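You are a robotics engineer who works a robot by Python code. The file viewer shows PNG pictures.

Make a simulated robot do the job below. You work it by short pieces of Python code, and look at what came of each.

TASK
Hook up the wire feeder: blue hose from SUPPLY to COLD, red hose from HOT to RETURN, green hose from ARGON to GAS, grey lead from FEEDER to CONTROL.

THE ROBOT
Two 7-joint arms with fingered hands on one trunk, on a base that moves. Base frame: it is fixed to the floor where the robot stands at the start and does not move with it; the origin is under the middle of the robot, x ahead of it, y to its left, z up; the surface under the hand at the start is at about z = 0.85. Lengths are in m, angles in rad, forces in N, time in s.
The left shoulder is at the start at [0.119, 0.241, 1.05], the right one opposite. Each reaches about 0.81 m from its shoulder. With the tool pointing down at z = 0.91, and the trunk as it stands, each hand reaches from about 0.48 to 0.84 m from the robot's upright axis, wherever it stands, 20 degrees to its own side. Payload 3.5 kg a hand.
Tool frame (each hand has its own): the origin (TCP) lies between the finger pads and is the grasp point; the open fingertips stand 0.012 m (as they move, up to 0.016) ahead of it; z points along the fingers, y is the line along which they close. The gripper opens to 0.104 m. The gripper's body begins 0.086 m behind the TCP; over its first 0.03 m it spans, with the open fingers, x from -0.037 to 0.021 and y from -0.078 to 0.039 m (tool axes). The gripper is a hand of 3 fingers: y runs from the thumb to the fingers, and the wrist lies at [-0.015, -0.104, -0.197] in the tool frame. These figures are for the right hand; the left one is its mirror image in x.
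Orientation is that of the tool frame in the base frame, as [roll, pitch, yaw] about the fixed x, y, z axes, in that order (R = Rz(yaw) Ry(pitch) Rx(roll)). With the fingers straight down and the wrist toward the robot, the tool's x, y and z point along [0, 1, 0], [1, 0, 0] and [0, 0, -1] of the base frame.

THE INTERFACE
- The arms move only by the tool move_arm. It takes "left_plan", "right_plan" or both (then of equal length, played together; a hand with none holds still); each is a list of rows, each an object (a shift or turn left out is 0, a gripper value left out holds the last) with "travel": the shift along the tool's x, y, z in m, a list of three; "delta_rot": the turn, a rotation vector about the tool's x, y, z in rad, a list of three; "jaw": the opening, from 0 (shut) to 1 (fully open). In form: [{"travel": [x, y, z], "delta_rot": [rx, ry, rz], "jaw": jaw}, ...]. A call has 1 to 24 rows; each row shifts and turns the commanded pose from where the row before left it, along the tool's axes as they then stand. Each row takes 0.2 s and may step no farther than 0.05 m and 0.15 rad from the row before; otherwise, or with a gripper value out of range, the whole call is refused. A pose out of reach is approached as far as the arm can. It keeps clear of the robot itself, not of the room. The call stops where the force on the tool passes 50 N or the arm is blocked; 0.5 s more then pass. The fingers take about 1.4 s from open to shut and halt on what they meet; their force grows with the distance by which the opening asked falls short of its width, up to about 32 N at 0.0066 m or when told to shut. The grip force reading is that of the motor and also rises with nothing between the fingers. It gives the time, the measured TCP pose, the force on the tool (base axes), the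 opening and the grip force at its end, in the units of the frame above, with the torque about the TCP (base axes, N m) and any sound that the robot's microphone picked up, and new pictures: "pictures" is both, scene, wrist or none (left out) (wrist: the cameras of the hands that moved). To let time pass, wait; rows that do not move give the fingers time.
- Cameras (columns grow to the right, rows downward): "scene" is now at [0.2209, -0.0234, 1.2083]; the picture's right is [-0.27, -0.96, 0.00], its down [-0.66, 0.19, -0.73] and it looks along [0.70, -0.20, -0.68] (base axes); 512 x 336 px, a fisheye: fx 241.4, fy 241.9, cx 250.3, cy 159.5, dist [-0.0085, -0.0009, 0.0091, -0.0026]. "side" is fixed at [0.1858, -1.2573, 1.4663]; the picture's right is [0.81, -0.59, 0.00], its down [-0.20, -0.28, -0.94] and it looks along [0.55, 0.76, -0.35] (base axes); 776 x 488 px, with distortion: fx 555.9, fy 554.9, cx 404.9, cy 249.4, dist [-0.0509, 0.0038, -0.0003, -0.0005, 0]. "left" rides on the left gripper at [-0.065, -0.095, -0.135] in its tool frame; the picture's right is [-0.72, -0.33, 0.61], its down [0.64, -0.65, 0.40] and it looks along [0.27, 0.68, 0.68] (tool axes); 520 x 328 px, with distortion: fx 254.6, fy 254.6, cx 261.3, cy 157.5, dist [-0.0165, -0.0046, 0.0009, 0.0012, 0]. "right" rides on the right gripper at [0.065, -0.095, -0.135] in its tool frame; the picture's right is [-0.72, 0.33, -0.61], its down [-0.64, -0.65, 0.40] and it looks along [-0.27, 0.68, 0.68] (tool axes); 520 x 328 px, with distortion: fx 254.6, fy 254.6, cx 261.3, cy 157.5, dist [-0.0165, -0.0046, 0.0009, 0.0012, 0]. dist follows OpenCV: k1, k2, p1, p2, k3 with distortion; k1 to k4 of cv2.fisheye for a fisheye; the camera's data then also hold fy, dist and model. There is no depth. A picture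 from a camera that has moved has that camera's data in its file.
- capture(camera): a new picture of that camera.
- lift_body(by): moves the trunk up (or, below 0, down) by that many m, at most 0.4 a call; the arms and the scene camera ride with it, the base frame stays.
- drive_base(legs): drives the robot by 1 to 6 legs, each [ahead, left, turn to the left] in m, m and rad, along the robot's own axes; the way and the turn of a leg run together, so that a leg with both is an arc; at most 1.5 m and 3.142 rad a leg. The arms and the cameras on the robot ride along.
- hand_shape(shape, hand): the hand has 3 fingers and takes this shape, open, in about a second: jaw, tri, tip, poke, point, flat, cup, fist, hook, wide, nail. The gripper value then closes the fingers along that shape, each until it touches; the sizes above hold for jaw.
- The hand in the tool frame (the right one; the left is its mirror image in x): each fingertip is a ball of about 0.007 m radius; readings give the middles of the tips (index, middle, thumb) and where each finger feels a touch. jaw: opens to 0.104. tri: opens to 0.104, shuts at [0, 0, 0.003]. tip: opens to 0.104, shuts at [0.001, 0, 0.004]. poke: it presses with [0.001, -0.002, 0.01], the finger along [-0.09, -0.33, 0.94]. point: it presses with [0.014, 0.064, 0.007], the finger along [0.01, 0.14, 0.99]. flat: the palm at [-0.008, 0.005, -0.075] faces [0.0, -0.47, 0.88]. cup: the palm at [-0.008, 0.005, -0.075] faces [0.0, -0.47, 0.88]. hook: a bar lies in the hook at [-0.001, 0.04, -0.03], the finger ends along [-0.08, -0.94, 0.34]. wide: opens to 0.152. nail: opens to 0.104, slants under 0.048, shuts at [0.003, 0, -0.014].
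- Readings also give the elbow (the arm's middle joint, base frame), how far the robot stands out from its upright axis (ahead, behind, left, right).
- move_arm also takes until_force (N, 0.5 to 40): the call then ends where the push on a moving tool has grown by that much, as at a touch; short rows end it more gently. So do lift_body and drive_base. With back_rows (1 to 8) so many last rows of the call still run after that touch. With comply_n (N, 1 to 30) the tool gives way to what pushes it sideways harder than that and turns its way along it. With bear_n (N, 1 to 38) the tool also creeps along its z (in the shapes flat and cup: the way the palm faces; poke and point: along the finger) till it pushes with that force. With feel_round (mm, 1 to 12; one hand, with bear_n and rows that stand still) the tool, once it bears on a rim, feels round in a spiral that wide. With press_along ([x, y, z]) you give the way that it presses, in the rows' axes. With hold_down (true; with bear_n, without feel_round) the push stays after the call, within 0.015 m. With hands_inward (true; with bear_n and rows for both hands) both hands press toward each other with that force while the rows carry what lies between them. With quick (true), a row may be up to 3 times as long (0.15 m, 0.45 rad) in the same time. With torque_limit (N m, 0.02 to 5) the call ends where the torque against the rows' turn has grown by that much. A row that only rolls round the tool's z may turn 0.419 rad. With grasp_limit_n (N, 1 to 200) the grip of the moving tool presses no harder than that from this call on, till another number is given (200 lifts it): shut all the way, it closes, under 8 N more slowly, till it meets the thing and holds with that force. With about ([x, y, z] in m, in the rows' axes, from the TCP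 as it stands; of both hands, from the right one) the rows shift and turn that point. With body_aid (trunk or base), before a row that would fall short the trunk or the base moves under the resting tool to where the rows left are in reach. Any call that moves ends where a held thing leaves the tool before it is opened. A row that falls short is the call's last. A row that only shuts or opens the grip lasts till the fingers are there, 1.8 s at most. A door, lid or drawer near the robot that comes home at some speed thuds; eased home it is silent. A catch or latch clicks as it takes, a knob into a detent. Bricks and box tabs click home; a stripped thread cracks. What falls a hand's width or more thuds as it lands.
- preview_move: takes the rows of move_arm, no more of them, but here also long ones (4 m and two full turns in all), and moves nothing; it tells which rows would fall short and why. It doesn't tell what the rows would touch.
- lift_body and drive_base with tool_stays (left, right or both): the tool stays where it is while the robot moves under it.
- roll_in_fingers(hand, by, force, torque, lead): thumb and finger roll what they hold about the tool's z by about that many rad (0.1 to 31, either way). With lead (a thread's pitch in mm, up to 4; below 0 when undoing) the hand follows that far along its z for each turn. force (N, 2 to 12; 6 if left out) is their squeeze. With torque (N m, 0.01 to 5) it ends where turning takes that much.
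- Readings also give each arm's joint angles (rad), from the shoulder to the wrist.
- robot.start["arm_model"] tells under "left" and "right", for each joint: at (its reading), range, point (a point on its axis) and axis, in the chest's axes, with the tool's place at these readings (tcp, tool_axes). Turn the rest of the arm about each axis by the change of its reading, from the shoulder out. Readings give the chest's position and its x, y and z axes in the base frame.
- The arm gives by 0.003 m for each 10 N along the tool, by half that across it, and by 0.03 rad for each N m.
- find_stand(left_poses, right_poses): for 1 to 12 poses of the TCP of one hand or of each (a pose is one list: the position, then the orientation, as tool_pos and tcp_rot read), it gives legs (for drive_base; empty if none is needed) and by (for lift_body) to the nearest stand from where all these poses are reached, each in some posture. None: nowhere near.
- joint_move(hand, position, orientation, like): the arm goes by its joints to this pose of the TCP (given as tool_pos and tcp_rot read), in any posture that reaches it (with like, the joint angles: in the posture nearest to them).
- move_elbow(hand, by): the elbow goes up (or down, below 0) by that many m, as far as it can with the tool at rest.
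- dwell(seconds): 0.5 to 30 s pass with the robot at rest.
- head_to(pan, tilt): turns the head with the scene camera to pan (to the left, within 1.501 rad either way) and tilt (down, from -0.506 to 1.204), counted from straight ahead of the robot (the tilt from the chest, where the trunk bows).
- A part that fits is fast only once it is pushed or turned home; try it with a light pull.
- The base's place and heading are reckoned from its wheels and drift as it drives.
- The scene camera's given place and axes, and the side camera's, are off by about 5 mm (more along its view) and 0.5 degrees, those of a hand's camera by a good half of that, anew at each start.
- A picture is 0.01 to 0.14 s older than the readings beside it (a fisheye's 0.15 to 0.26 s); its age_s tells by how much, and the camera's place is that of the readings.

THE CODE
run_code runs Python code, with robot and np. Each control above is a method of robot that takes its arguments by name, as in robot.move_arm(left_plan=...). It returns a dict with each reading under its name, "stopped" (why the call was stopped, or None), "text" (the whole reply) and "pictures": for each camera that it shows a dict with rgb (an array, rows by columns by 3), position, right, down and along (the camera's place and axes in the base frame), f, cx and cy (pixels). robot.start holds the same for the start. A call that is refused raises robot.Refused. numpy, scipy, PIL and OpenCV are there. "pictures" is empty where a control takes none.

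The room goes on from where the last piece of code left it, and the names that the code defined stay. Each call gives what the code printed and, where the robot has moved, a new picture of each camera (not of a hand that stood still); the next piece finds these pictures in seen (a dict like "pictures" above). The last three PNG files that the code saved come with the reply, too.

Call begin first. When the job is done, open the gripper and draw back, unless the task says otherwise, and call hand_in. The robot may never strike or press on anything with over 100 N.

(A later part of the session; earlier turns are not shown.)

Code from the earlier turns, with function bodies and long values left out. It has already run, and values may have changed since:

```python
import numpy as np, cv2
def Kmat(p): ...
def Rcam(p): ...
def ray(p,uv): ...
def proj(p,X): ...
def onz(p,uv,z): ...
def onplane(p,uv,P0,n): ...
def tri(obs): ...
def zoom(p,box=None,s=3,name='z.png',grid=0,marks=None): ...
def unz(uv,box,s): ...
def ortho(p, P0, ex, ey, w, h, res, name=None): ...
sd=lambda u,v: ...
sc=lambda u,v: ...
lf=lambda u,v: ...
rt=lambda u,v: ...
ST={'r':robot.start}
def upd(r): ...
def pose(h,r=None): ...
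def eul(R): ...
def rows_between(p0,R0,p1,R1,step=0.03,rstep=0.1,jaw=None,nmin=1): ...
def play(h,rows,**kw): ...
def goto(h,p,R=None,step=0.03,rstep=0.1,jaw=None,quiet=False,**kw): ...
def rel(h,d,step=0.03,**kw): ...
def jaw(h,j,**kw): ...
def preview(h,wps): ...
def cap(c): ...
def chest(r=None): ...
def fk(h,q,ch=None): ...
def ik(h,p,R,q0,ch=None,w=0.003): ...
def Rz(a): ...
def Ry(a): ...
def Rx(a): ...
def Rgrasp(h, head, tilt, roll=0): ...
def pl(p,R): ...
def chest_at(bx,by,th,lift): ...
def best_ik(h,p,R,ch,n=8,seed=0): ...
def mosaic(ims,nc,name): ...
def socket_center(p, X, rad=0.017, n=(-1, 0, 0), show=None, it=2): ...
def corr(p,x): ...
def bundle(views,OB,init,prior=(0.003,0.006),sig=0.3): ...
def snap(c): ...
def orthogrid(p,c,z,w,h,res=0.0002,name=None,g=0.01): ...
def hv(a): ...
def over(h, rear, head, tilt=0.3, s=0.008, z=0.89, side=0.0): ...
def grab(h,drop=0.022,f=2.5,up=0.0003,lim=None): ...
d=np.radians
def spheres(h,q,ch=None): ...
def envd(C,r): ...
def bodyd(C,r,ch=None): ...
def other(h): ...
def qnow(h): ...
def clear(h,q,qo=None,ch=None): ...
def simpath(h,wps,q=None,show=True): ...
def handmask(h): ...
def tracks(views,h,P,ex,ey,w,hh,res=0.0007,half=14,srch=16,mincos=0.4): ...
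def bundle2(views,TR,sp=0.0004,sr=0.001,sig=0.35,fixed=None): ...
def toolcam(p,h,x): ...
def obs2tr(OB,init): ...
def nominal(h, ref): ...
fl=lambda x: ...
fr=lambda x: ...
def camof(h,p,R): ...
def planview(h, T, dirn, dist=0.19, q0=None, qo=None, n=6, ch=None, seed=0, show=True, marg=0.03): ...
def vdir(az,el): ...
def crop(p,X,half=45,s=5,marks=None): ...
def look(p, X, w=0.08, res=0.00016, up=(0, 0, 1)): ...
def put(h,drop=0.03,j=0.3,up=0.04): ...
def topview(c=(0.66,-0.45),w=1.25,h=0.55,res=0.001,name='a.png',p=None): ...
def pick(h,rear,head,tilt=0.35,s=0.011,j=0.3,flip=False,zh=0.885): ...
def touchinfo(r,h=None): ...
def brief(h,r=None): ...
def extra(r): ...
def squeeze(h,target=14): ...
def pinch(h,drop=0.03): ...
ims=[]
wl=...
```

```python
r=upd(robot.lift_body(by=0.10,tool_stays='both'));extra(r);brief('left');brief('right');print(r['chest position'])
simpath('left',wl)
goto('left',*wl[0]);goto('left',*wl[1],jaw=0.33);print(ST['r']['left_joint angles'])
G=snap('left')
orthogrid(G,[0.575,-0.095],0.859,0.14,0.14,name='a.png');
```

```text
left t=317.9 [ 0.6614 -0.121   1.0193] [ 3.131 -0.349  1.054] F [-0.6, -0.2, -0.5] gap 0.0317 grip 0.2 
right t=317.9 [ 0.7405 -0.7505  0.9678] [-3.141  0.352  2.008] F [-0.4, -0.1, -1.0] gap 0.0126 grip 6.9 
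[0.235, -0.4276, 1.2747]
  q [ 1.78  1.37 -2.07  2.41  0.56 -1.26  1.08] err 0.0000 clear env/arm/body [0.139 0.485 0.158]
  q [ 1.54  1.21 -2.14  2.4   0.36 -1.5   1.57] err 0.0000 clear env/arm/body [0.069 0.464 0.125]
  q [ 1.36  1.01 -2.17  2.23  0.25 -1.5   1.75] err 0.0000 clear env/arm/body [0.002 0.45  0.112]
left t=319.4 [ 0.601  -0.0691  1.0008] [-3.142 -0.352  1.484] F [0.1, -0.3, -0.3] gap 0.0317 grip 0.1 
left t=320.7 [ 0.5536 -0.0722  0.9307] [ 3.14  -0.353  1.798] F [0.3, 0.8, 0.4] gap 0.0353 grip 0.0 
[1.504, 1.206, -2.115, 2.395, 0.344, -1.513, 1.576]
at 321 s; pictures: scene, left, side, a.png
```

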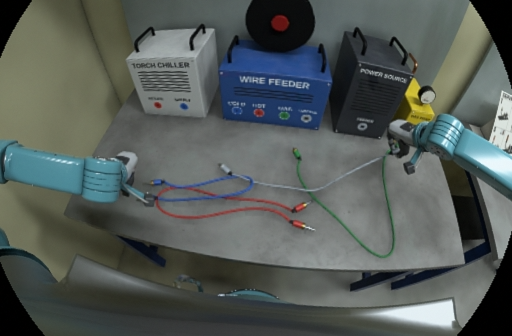

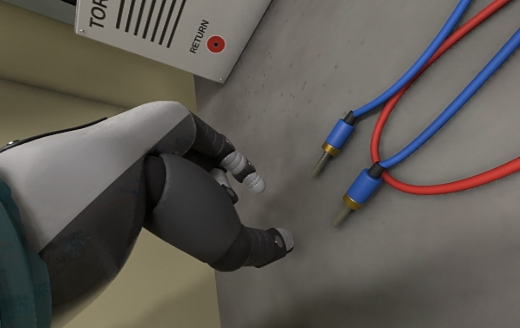

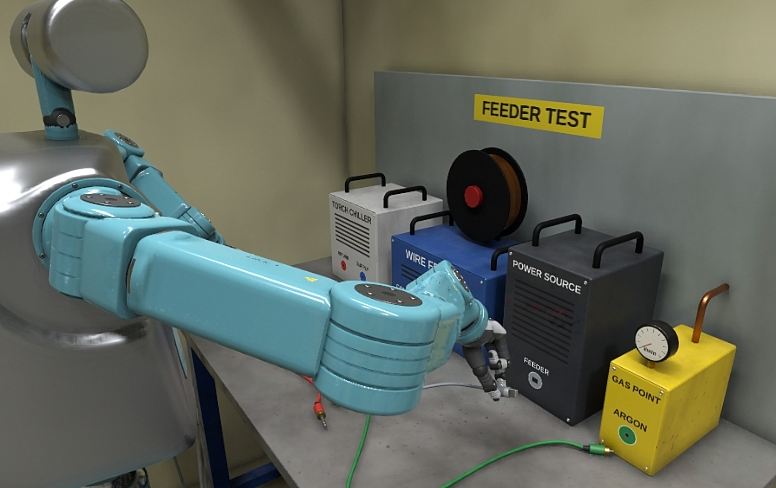

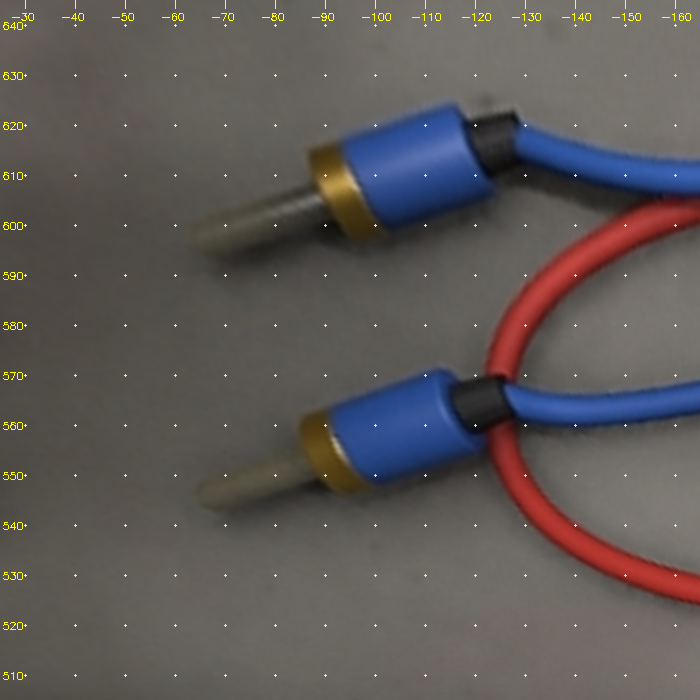

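```python
if pick('left',[0.563,-0.117],d(107.8),s=0.012,j=0.33):
    r=rel('left',[0,0,0.03],step=0.01);touchinfo(r,'left')
    r=play('left',[{'jaw':0.0}]*3,grasp_limit_n=22);brief('left');touchinfo(r,'left')
    r=goto('left',[0.62,-0.12,0.99],Rgrasp('left',d(90),0.35),step=0.012)
    topview(c=(0.66,-0.28),w=0.75,res=0.001);
```

```text
>> stopped in row 9 (left hand): force
left t=324.6 [ 0.5587 -0.1089  0.8614] [-3.133 -0.35   1.878] F [0.7, -0.3, 2.0] gap 0.0353 grip 0.0 STOP
    ['left_touch: [[-0.0032, 0.0269, 0.0121], -, -]']
   grip 15.0 11.1 gap 0.0064
left t=327.4 [ 0.5601 -0.1084  0.8637] [-3.133 -0.352  1.877] F [0.0, -0.4, 2.8] gap 0.0064 grip 11.1 
    ['left_touch: [[-0.0009, 0.0063, 0.0037], -, [0.005, -0.0084, 0.0008]]']
left t=328.7 [ 0.5596 -0.1081  0.8911] [-3.133 -0.352  1.877] F [-1.0, 0.4, -0.2] gap 0.0066 grip 6.6 
    ['left_touch: [[-0.001, 0.0068, 0.0027], -, [0.0032, -0.0081, 0.0013]]']
left t=329.4 [ 0.5597 -0.1082  0.891 ] [-3.133 -0.352  1.877] F [0.2, -0.5, -0.9] gap 0.0064 grip 9.5 
    ['left_touch: [[-0.0008, 0.0059, 0.0027], -, [0.0044, -0.008, 0.001]]']
left t=331.9 [ 0.6185 -0.1201  0.9919] [ 3.139 -0.348  1.573] F [-0.2, 0.1, -0.7] gap 0.0059 grip 9.3
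at 332 s; pictures: scene, left, side, a.png
```

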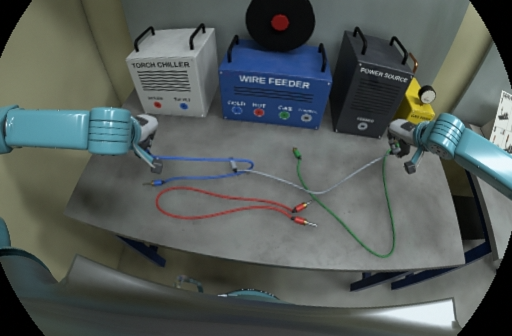

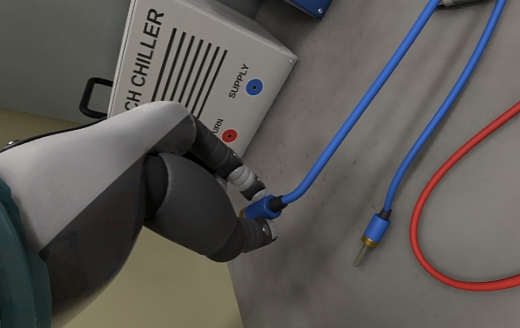

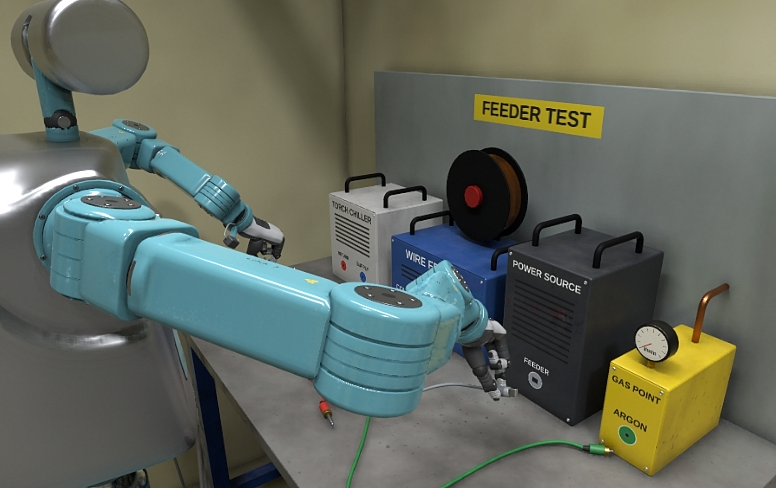

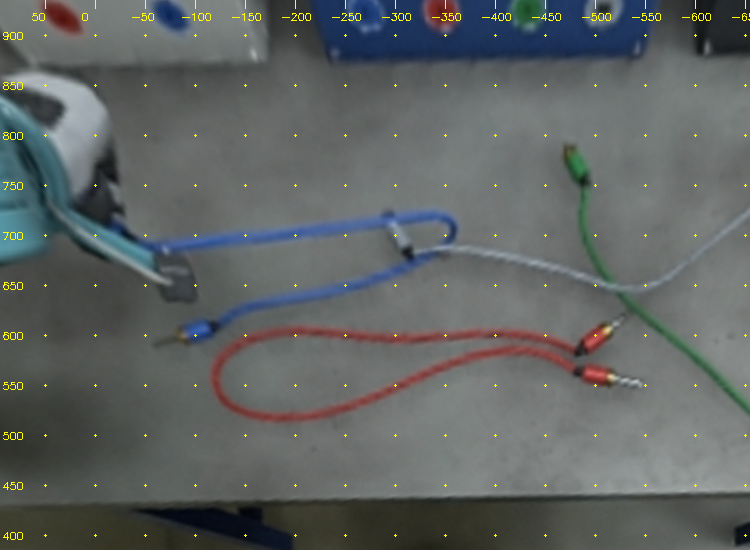

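```python
G=snap('left');print(ST['r']['left_fingertips'])
zoom(G,(200,150,320,270),6,'a.png');
```

```text
[[-0.001, 0.0054, 0.0043], [0.009, -0.0023, -0.0588], [0.0064, -0.0136, 0.0018]]
at 333 s; pictures: a.png
```

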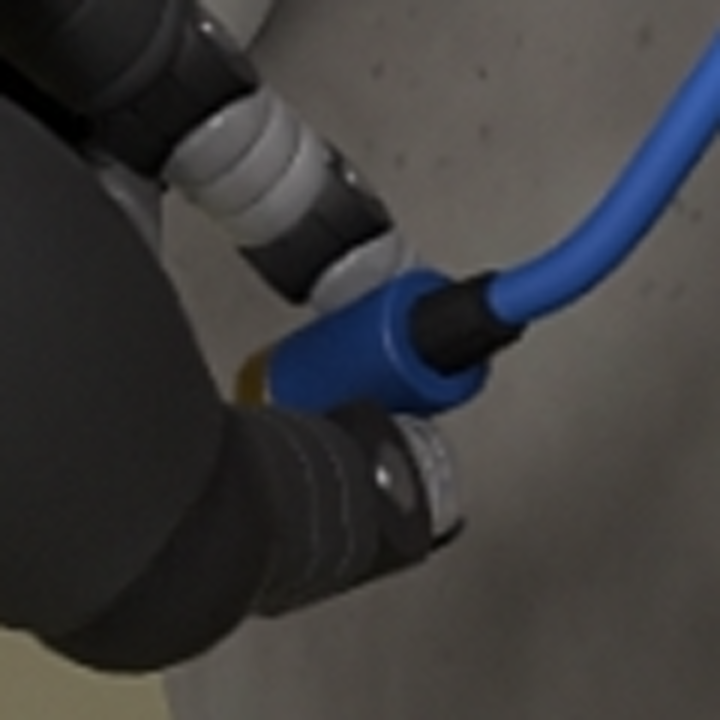

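```python
r=goto('left',[0.72,-0.13,0.96],Rgrasp('left',d(75),0.35),step=0.015)
ims=[topview(c=(0.66,-0.35),w=0.75,res=0.001,name=None)]
r=goto('right',[0.72,-0.86,0.99],Rgrasp('right',d(-65),0.35),step=0.012)
ims.append(topview(c=(0.66,-0.35),w=0.75,res=0.001,name=None));brief('left')
mosaic(ims,2,'a.png')
```

```text
left t=334.8 [ 0.7231 -0.1285  0.9588] [ 3.138 -0.355  1.312] F [0.1, -0.4, -0.9] gap 0.0059 grip 10.0 
right t=337.5 [ 0.7191 -0.8598  0.9919] [-3.142  0.353  2.007] F [-0.4, 0.1, -1.1] gap 0.0136 grip 7.2 
left t=337.5 [ 0.7228 -0.1285  0.9591] [ 3.139 -0.352  1.314] F [0.0, 0.6, 0.0] gap 0.0059 grip 9.7
at 338 s; pictures: scene, right, left, side, a.png
```

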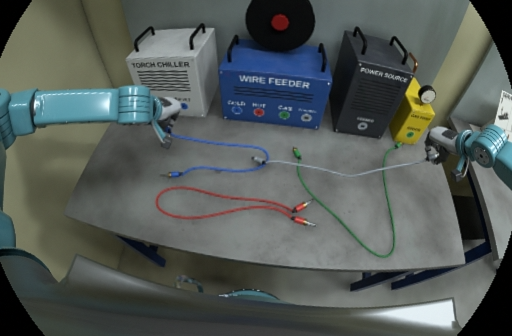

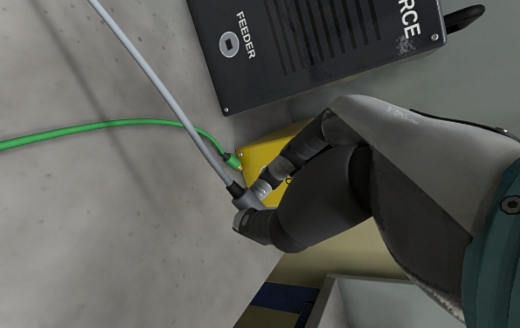

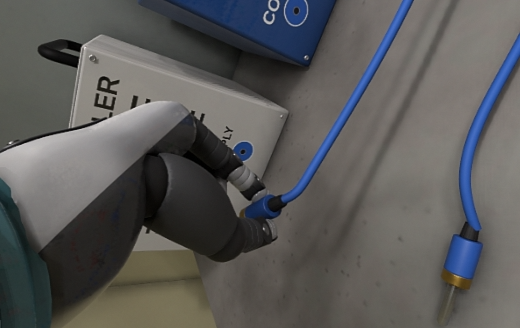

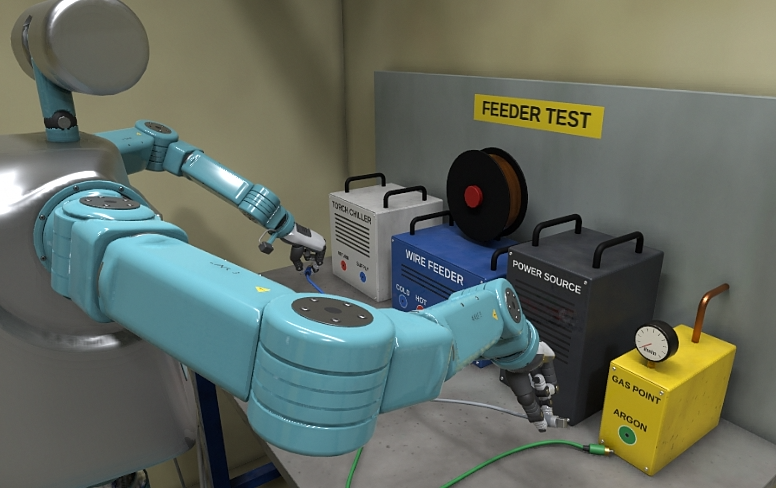

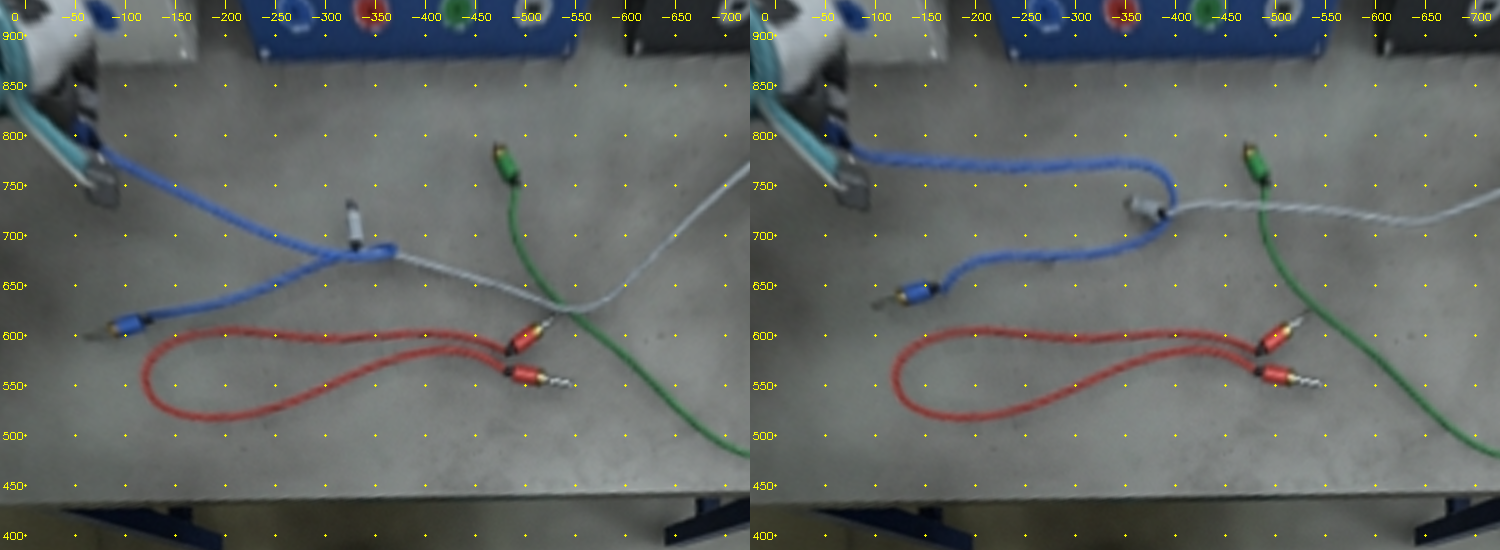

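```python
r=goto('left',[0.74,-0.08,0.885],Rgrasp('left',d(70),0.35),step=0.01)
ims=[topview(c=(0.66,-0.35),w=0.75,res=0.001,name=None)]
put('left',j=0.35);rel('left',[0,0,0.04],quiet=True)
ims.append(topview(c=(0.66,-0.35),w=0.75,res=0.001,name=None));brief('right')
mosaic(ims,2,'a.png')
```

```text
left t=340.4 [ 0.7375 -0.081   0.8872] [-3.138 -0.343  1.219] F [-0.7, -0.2, -0.5] gap 0.0059 grip 10.5 
   >> stopped in row 10 (left hand): force
left t=342.9 [ 0.7396 -0.0821  0.8631] [-3.139 -0.345  1.221] F [-0.6, 0.1, 1.6] gap 0.0072 grip 12.0 STOP
left t=344.7 [ 0.7397 -0.0815  0.8637] [-3.137 -0.345  1.22 ] F [-0.2, -0.4, 0.6] gap 0.0398 grip 0.1 
right t=346.5 [ 0.7193 -0.8598  0.9914] [-3.139  0.356  2.007] F [-0.6, 0.3, 0.0] gap 0.0129 grip 7.1
at 347 s; pictures: scene, left, side, a.png
```

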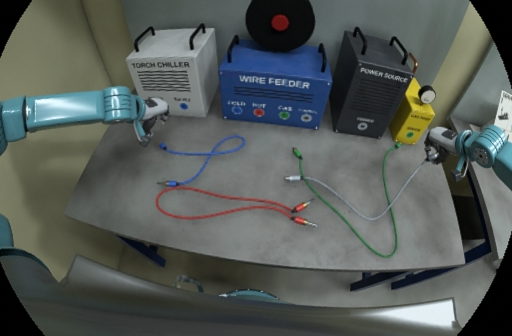

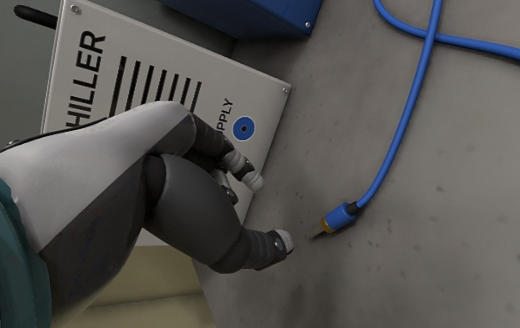

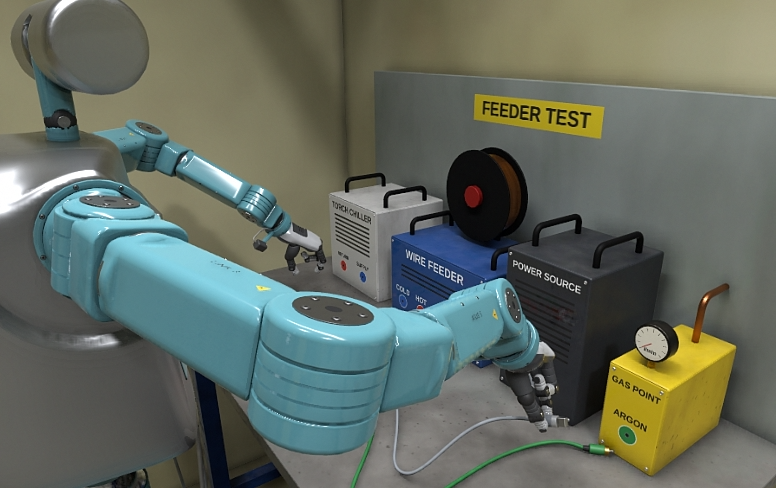

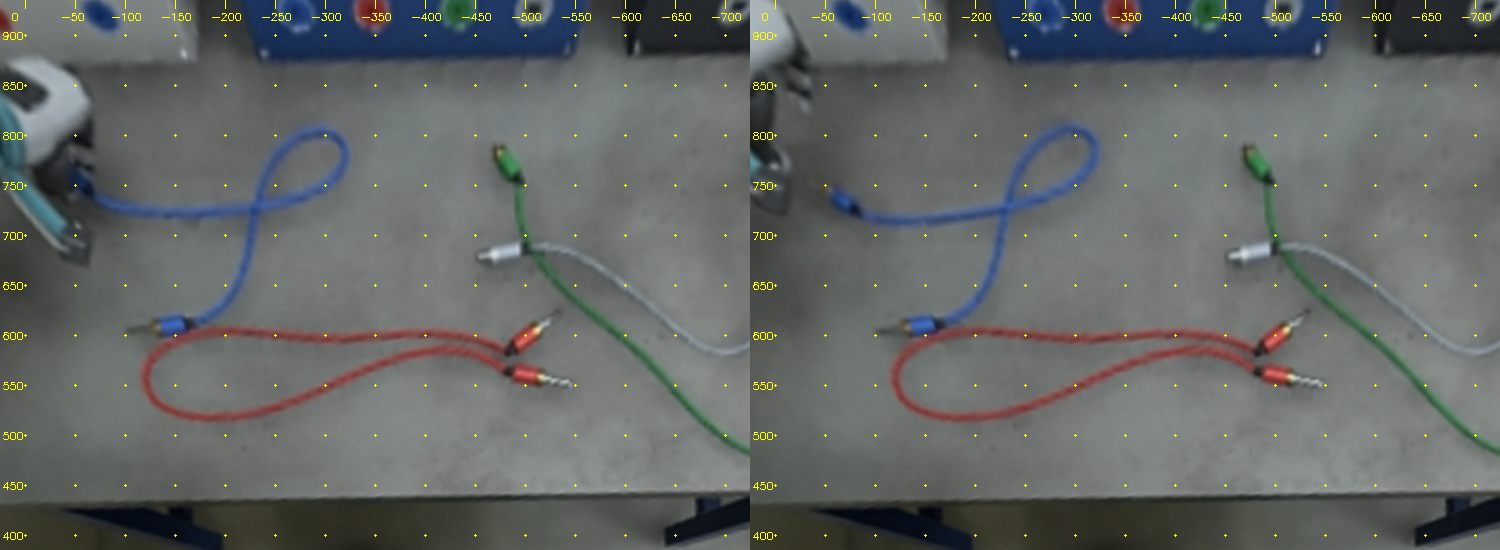

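```python
r=upd(robot.drive_base(legs=[[0,-0.2,0]],tool_stays='right'));extra(r);brief('right');print(r['robot x, y, heading'])
wl=[([0.68,-0.455,0.935],Rgrasp('left',d(95),0.35))]
simpath('left',wl);goto('left',*wl[0],jaw=0.3)
G=snap('left')
orthogrid(G,[0.685,-0.485],0.8575,0.12,0.12,name='a.png');
```

```text
right t=351.5 [ 0.7213 -0.8595  0.9906] [-3.141  0.352  2.014] F [0.3, 0.2, -0.4] gap 0.0106 grip 6.7 
[0.2077, -0.6292, 0.013]
  q [ 1.52  0.5  -1.92  1.92  0.66 -1.57  1.55] err 0.0000 clear env/arm/body [0.074 0.188 0.164]
left t=354.0 [ 0.6775 -0.4559  0.9362] [-3.139 -0.354  1.66 ] F [-0.3, -0.3, 0.4] gap 0.0318 grip 0.1
at 354 s; pictures: scene, left, side, a.png
```

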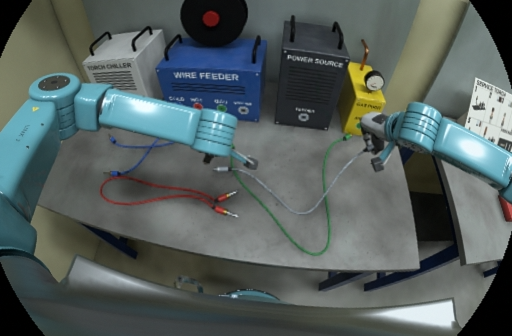

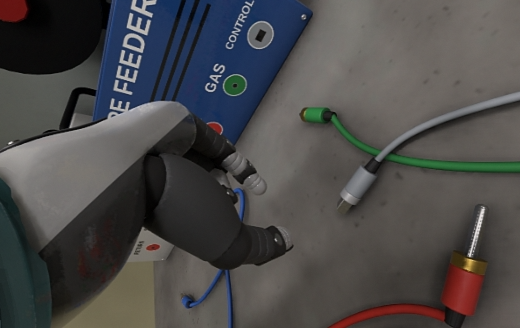

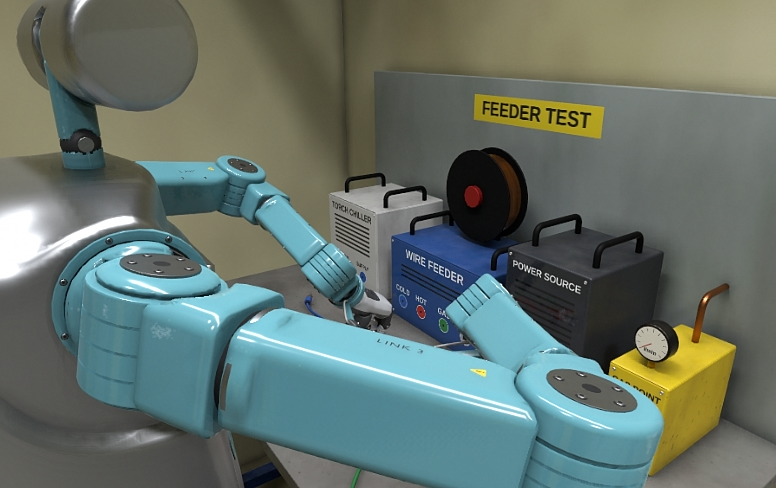

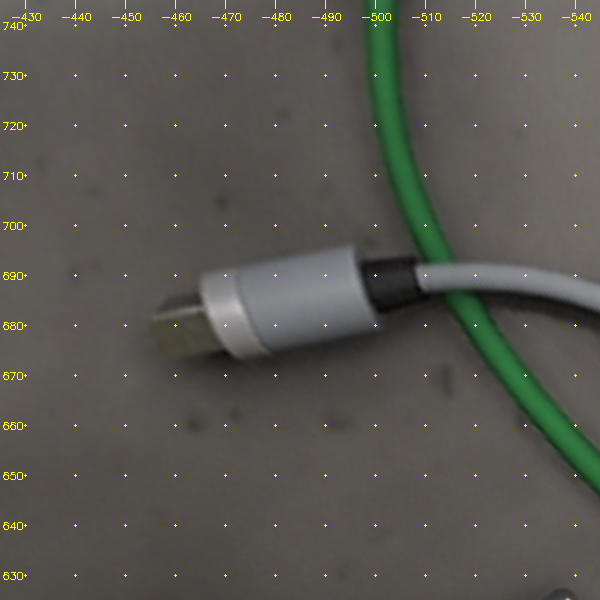

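```python
if pick('left',[0.6875,-0.4995],d(101),s=0.012):
    rel('left',[0,0,0.04],step=0.01)
    wl=[([0.76,-0.54,0.93],Rgrasp('left',d(60),0.35)),([0.78,-0.585,0.885],Rgrasp('left',d(40),0.35))]
    wr=[([0.78,-0.74,0.93],Rgrasp('right',d(-40),0.35)),([0.78,-0.725,0.885],Rgrasp('right',d(-35),0.35))]
    simpath('left',wl)
    goto('left',*wl[0],step=0.012)
    simpath('right',wr)
    goto('right',*wr[0],step=0.012)
    topview(c=(0.66,-0.68),w=0.75,res=0.001);
```

```text
>> stopped in row 9 (left hand): force
left t=360.4 [ 0.6837 -0.4889  0.8622] [-3.138 -0.348  1.76 ] F [-0.3, -0.1, 0.6] gap 0.032 grip 0.1 STOP
    ['left_touch: [-, -, [-0.0039, -0.027, 0.0124]]']
   grip 3.1 6.5 gap 0.0123
left t=362.3 [ 0.6838 -0.4888  0.8622] [-3.14  -0.348  1.76 ] F [-0.2, 1.0, 0.0] gap 0.0123 grip 6.5 
    ['left_touch: [[-0.0012, 0.0093, 0.004], -, [-0.0006, -0.007, 0.0022]]']
left t=363.6 [ 0.6842 -0.4893  0.9029] [-3.138 -0.348  1.76 ] F [-1.0, 0.0, 0.6] gap 0.0122 grip 7.6 
  q [ 1.54  0.38 -1.93  1.62  0.65 -1.02  1.01] err 0.0000 clear env/arm/body [0.05  0.16  0.173]
  q [ 1.49  0.26 -2.01  1.37  0.7  -0.64  0.71] err 0.0000 clear env/arm/body [0.024 0.187 0.183]
left t=365.6 [ 0.7609 -0.5404  0.9301] [-3.14  -0.356  1.05 ] F [-0.1, 0.1, -0.2] gap 0.0117 grip 6.9 
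  q [ 1.36  0.59 -1.66  1.6   0.75 -0.79  0.37] err 0.0000 clear env/arm/body [0.069 0.103 0.206]
  q [ 1.29  0.52 -1.7   1.47  0.73 -0.66  0.29] err 0.0000 clear env/arm/body [0.024 0.096 0.209]
right t=368.7 [ 0.7778 -0.7406  0.9321] [3.14  0.353 2.444] F [-0.6, 0.9, -0.1] gap 0.0115 grip 6.5
at 369 s; pictures: scene, right, left, side, a.png
```

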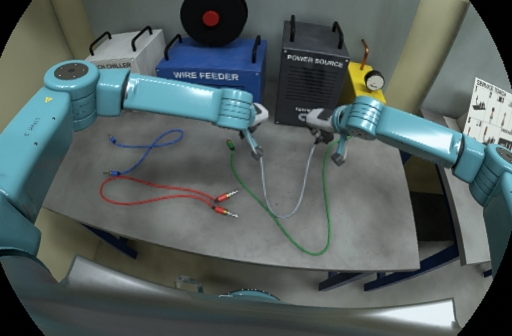

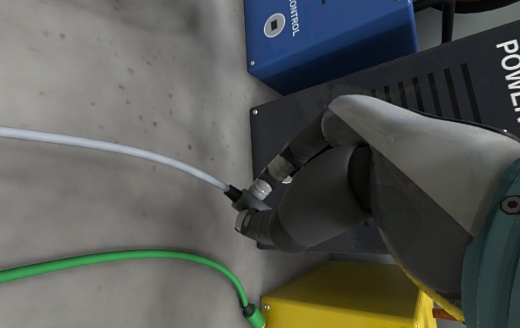

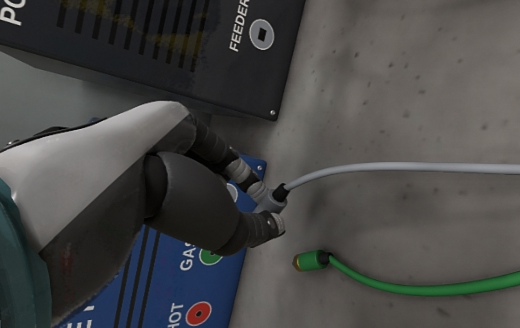

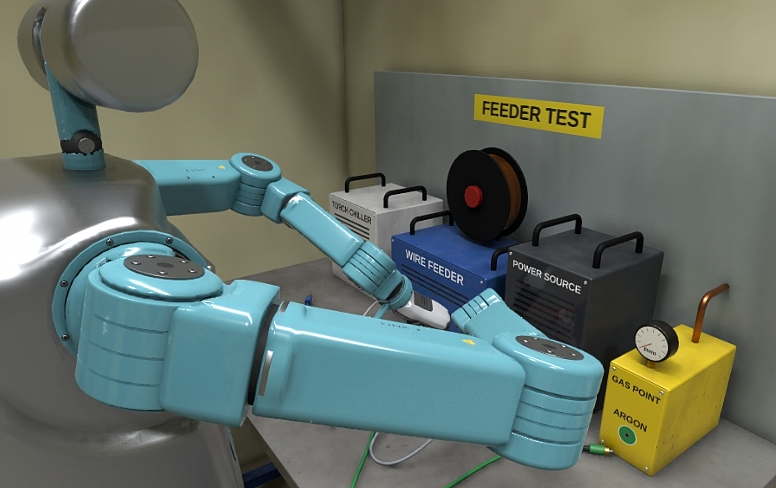

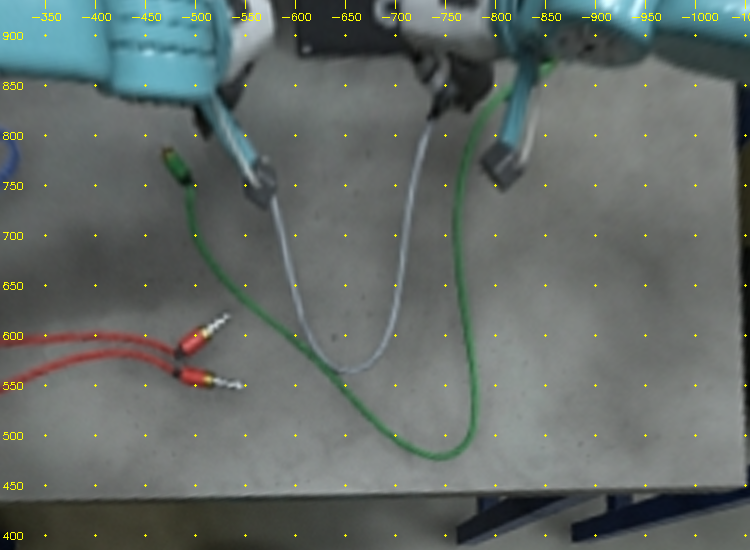

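```python
goto('left',[0.79,-0.59,0.88],Rgrasp('left',d(30),0.35),step=0.012,quiet=True)
goto('right',[0.80,-0.72,0.88],Rgrasp('right',d(-25),0.35),step=0.012,quiet=True)
put('right');rel('right',[-0.05,-0.05,0.08],quiet=True)
put('left');rel('left',[-0.05,0.08,0.08],quiet=True)
r=upd(robot.dwell(seconds=2))
topview(c=(0.66,-0.68),w=0.75,res=0.001);
```

```text
>> stopped in row 7 (right hand): force
right t=373.8 [ 0.8006 -0.7178  0.8646] [-3.14   0.344  2.703] F [-0.6, -0.2, 0.2] gap 0.0122 grip 8.6 STOP
right t=375.5 [ 0.8008 -0.7178  0.8646] [-3.14   0.344  2.703] F [0.2, 0.8, -0.4] gap 0.0316 grip 0.0 
   >> stopped in row 8 (left hand): force
left t=379.9 [ 0.7901 -0.5904  0.8628] [ 3.14  -0.351  0.519] F [-0.5, 0.0, 0.6] gap 0.0131 grip 8.2 STOP
left t=381.6 [ 0.7902 -0.5904  0.8627] [ 3.139 -0.351  0.523] F [0.4, -0.1, -0.1] gap 0.0318 grip 0.1
at 386 s; pictures: scene, right, left, side, a.png
```

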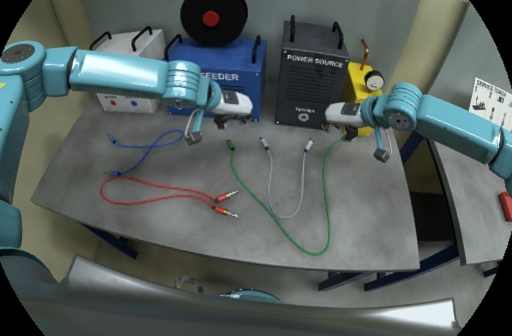

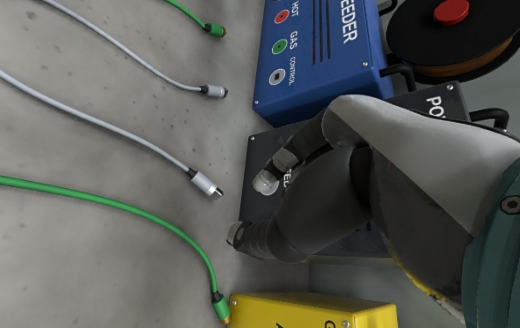

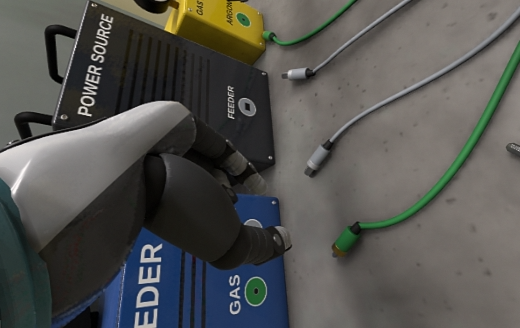

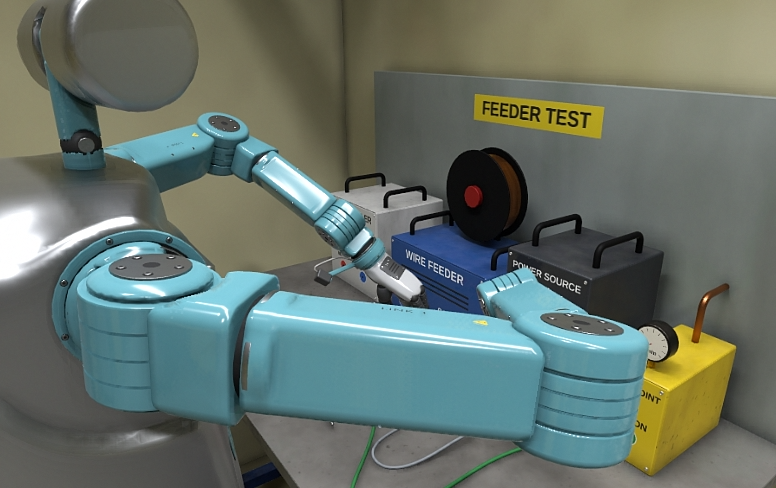

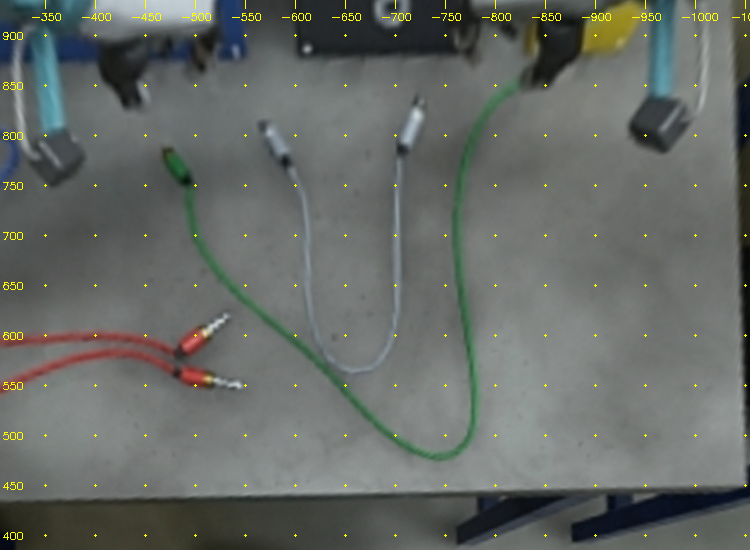

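```python
goto('right',[0.68,-0.86,1.02],Rgrasp('right',d(-35),0.35),quiet=True)
goto('left',[0.70,-0.48,1.02],Rgrasp('left',d(50),0.35),quiet=True)
r=upd(robot.drive_base(legs=[[0.015,0.33,-0.012]])); extra(r); print(r['robot x, y, heading'],r['left_elbow'])
r=upd(robot.lift_body(by=-0.08,tool_stays='both'));extra(r);print(r['chest position'])
r=upd(robot.hand_shape(shape='jaw',hand='left'))
r=upd(robot.hand_shape(shape='fist',hand='right'))
r=upd(robot.head_to(pan=0.1,tilt=0.9))
goto('left',[0.735,-0.04,0.93],Rgrasp('left',d(62),0.25),jaw=0.33)
G=snap('left')
orthogrid(G,[0.74,-0.065],0.859,0.12,0.12,name='a.png');
```

```text
[0.2211, -0.2942, 0.014] [0.507, 0.1226, 1.3076]
[0.2694, -0.2949, 1.1972]
left t=398.2 [ 0.7335 -0.0406  0.9277] [-3.141 -0.245  1.079] F [0.5, 0.1, 0.6] gap 0.0361 grip 3.6
at 398 s; pictures: scene, right, left, side, a.png
```

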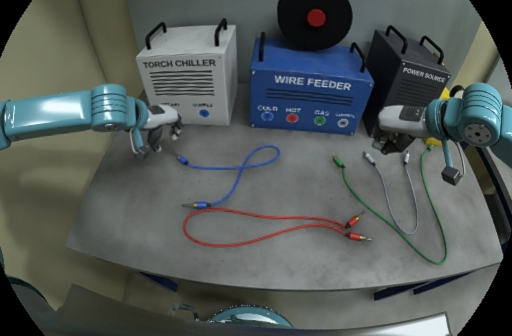

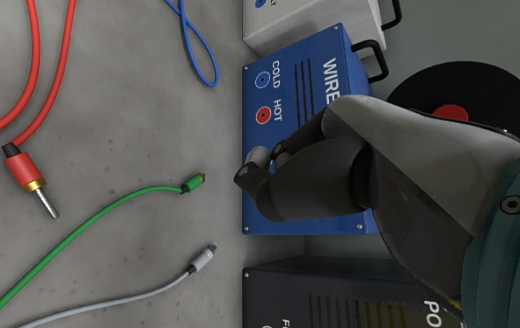

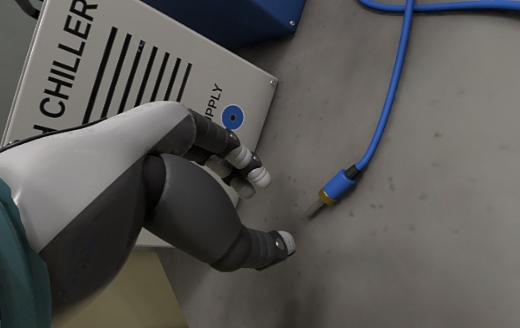

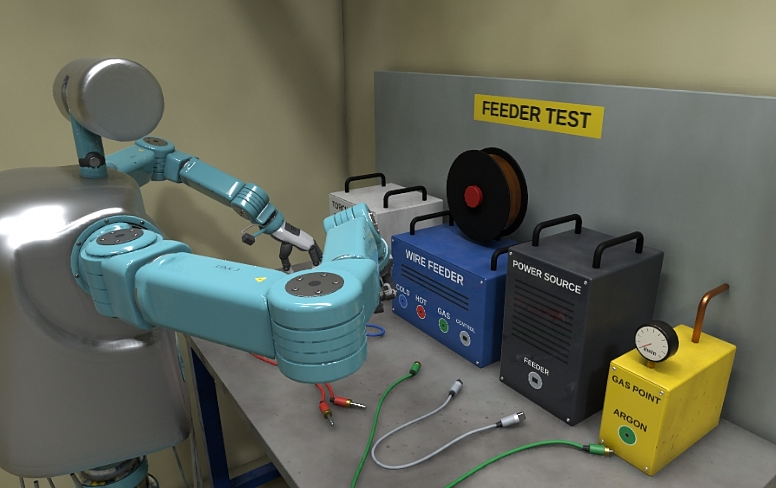

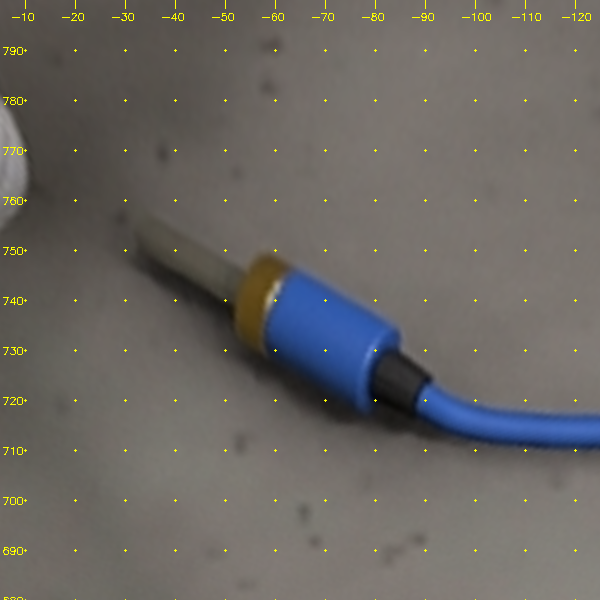

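```python
def squeeze(h,firm=True):
    r=play(h,[{'jaw':0.0}],grasp_limit_n=14);g=[r[h+'_grip_force']]
    for i in range(4):
        r=play(h,[{'jaw':0.0}]*2);g.append(r[h+'_grip_force'])
        if g[-1]>4 and abs(g[-1]-g[-2])<1.2: break
    print('   grip',g,'gap',r[h+'_finger_gap'],'tips',r[h+'_fingertips'][0],r[h+'_fingertips'][2])
    return r
def firm(h,lim=28):
    r=ST['r']
    if r[h+'_grip_force']<9:
        r=play(h,[{'jaw':0.0}]*3,grasp_limit_n=lim)
        if r[h+'_grip_force']>18: r=play(h,[{'jaw':0.0}]*2,grasp_limit_n=14)
    print('   firm',r[h+'_grip_force'],'gap',r[h+'_finger_gap'],'tips',r[h+'_fingertips'][0],r[h+'_fingertips'][2]);touchinfo(r,h)
rel('left',[0,0,0.02],quiet=True)
r=upd(robot.hand_shape(shape='tip',hand='left'))
goto('right',[0.66,-0.66,1.05],Rgrasp('right',d(-35),0.35),quiet=True)
if pick('left',[0.726,-0.0815],d(59.4),s=0.011,j=0.3):
    rel('left',[0,0,0.02],step=0.01);firm('left')
    wl=[([0.76,-0.16,1.02],Rgrasp('left',d(40),0.35)),([0.77,-0.36,1.02],Rgrasp('left',d(10),0.35))]
    simpath('left',wl);ims=[]
    for w in wl:
        goto('left',*w,step=0.015);ims.append(topview(c=(0.66,-0.25),w=0.65,res=0.001,name=None))
    mosaic(ims,2,'a.png')
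```

```text
>> stopped in row 9 (left hand): force
left t=405.5 [ 0.732  -0.0739  0.8627] [ 3.138 -0.35   1.036] F [0.5, 0.3, -0.5] gap 0.0335 grip 0.0 STOP
    ['left_touch: [-, -, [-0.0029, -0.0269, 0.0123]]']
   grip [6.0, 6.8] gap 0.0149 tips [-0.0016, 0.0129, 0.0039] [-0.0003, -0.0127, 0.0022]
left t=407.9 [ 0.7314 -0.0747  0.8623] [ 3.136 -0.35   1.036] F [0.1, 1.7, 1.2] gap 0.0149 grip 6.8 
    ['left_touch: [[-0.0009, 0.0091, 0.0049], -, [-0.0003, -0.0079, 0.0023]]']
left t=408.7 [ 0.7312 -0.0747  0.8832] [ 3.138 -0.35   1.036] F [0.1, 0.7, -0.3] gap 0.015 grip 6.2 
   firm 12.4 gap 0.0128 tips [-0.0016, 0.0129, 0.0039] [-0.0003, -0.0127, 0.0022]
    ['left_touch: [[-0.0002, 0.0081, 0.0048], -, [-0.0009, -0.0069, 0.0033]]']
  q [ 2.03  0.71 -1.92  1.96  1.14 -0.88  0.46] err 0.0000 clear env/arm/body [0.056 0.419 0.185]
  q [ 1.89  0.21 -1.78  1.49  1.51 -0.74 -0.15] err 0.0000 clear env/arm/body [0.089 0.241 0.166]
left t=412.1 [ 0.7623 -0.1601  1.0195] [-3.137 -0.353  0.701] F [-0.4, -0.8, -0.2] gap 0.0131 grip 12.8 
left t=415.6 [ 0.7678 -0.3599  1.0228] [ 3.137 -0.35   0.177] F [0.2, 0.6, -0.8] gap 0.0132 grip 12.0
at 416 s; pictures: scene, right, left, side, a.png
```

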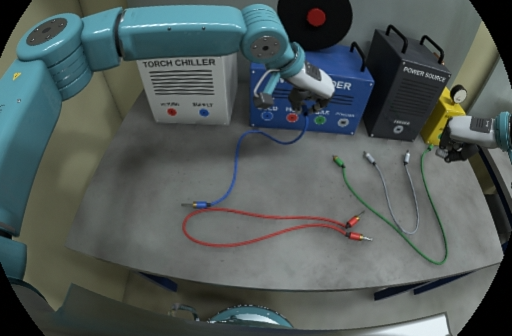

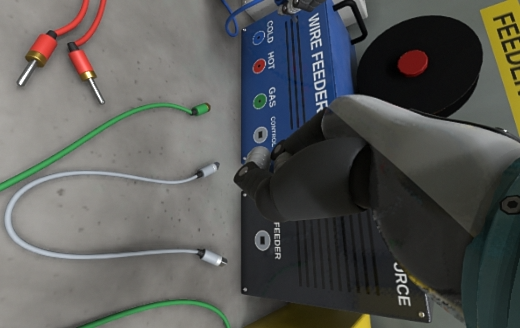

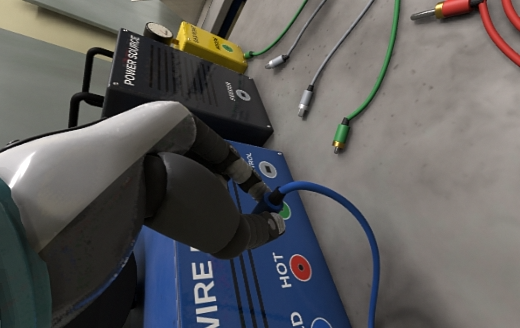

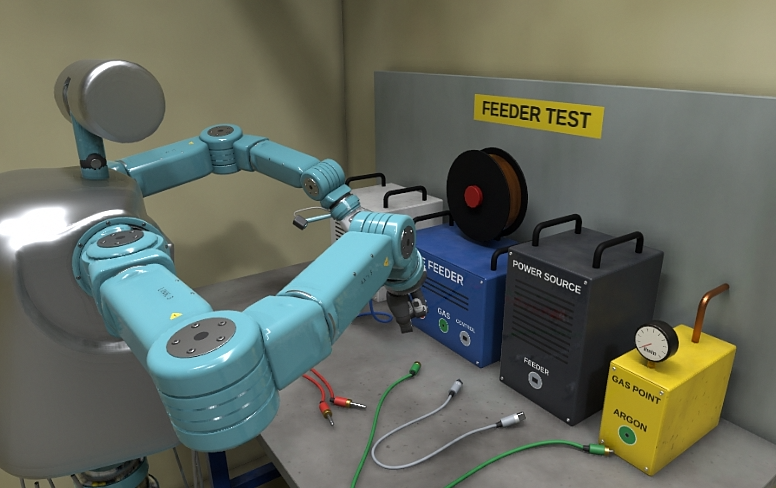

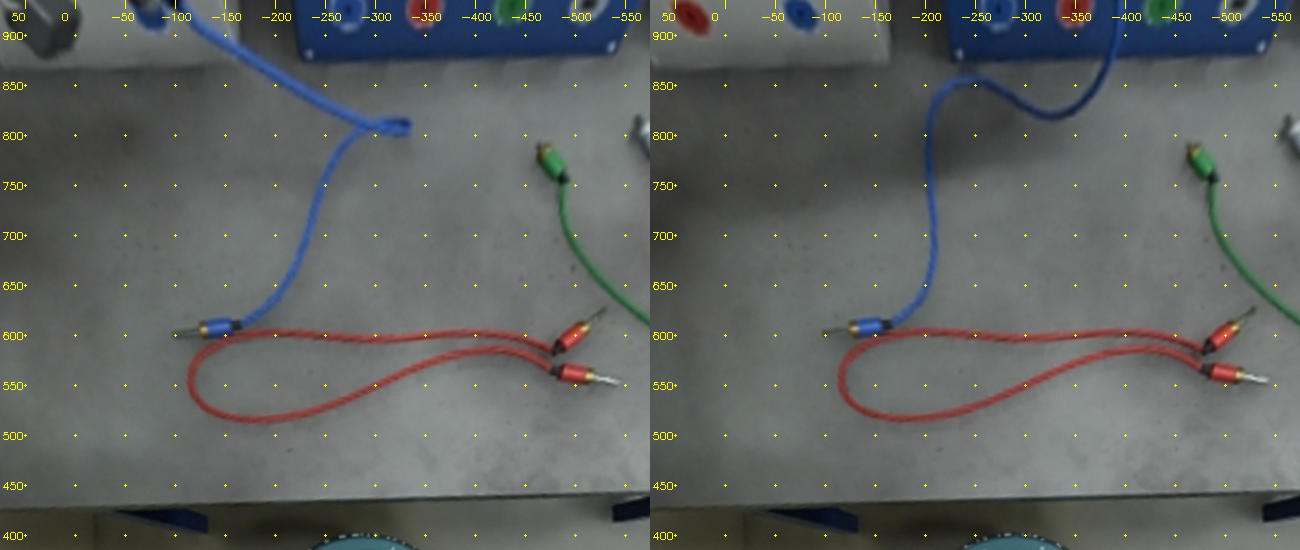

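```python
Ri=Rgrasp('left',d(0.5),0.35)
goto('left',[0.76,-0.16,1.0],Rgrasp('left',d(10),0.35),step=0.015,quiet=True)
goto('left',[0.78,-0.04,0.93],Rgrasp('left',d(20),0.35),step=0.015,quiet=True)
G=snap('left')
for k,X in [('SUPPLY',[0.883,-0.11,0.90]),('COLD',[0.883,-0.29,0.90])]:
    print(k,socket_center(G,X,rad=0.015))
goto('left',[0.815,-0.11,0.905],Ri,step=0.015)
T=np.array([0.86,-0.11,0.90])
v1=planview('right',T,vdir(-62,15),0.19,marg=0.035)
v2=planview('right',T,vdir(-55,58),0.19,q0=v1[2],marg=0.035)
simpath('right',[v1[:2],v2[:2]]);preview('right',[v1[:2],v2[:2]]);
```

```text
SUPPLY (array([236.2806, 179.939 ]), np.float32(1.4853013), array([ 0.883 , -0.1143,  0.8862]))
COLD (array([218.8768,  77.275 ]), np.float32(0.14160693), array([ 0.883 , -0.2847,  0.8985]))
left t=423.6 [ 0.8137 -0.1105  0.9056] [ 3.141 -0.352  0.005] F [-0.1, -0.3, 0.2] gap 0.0126 grip 12.7 
view cost 6.86 q [ 1.46  0.2  -2.04  1.34  0.72  0.46 -2.28] tcp [ 0.708 -0.128  0.95 ] cam err [-0.006 -0.027  0.011] pix [72. 45.] clear [0.043 0.032 0.174]
view cost 0.99 q [ 1.84 -0.12 -2.18  1.04 -0.75  0.9  -1.06] tcp [ 0.722 -0.156  0.914] cam err [ 0.002 -0.003  0.01 ] pix [80. 50.] clear [0.044 0.034 0.133]
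  q [ 0.92  0.22 -1.18  1.35 -1.07  0.58 -1.08] err 0.0118 clear env/arm/body [0.043 0.032 0.108]
  q [ 1.54 -0.01 -1.62  1.05 -1.41  1.2  -0.88] err 0.0000 clear env/arm/body [0.044 0.032 0.149]
right hand would fall short: row 1 (row 1: joint 4 at its end (1 is at the shoulder); short by 0.416 m and 2.251 rad; another posture of the arm reaches the last pose; with body_aid the robot looks for a place from which the rows are in reach)
right fingertips at the last pose, as now bent (base frame): [[0.744, -0.198, 0.948], [0.728, -0.201, 0.949], [0.751, -0.174, 0.908]]
at 424 s; pictures: scene, left, side
```

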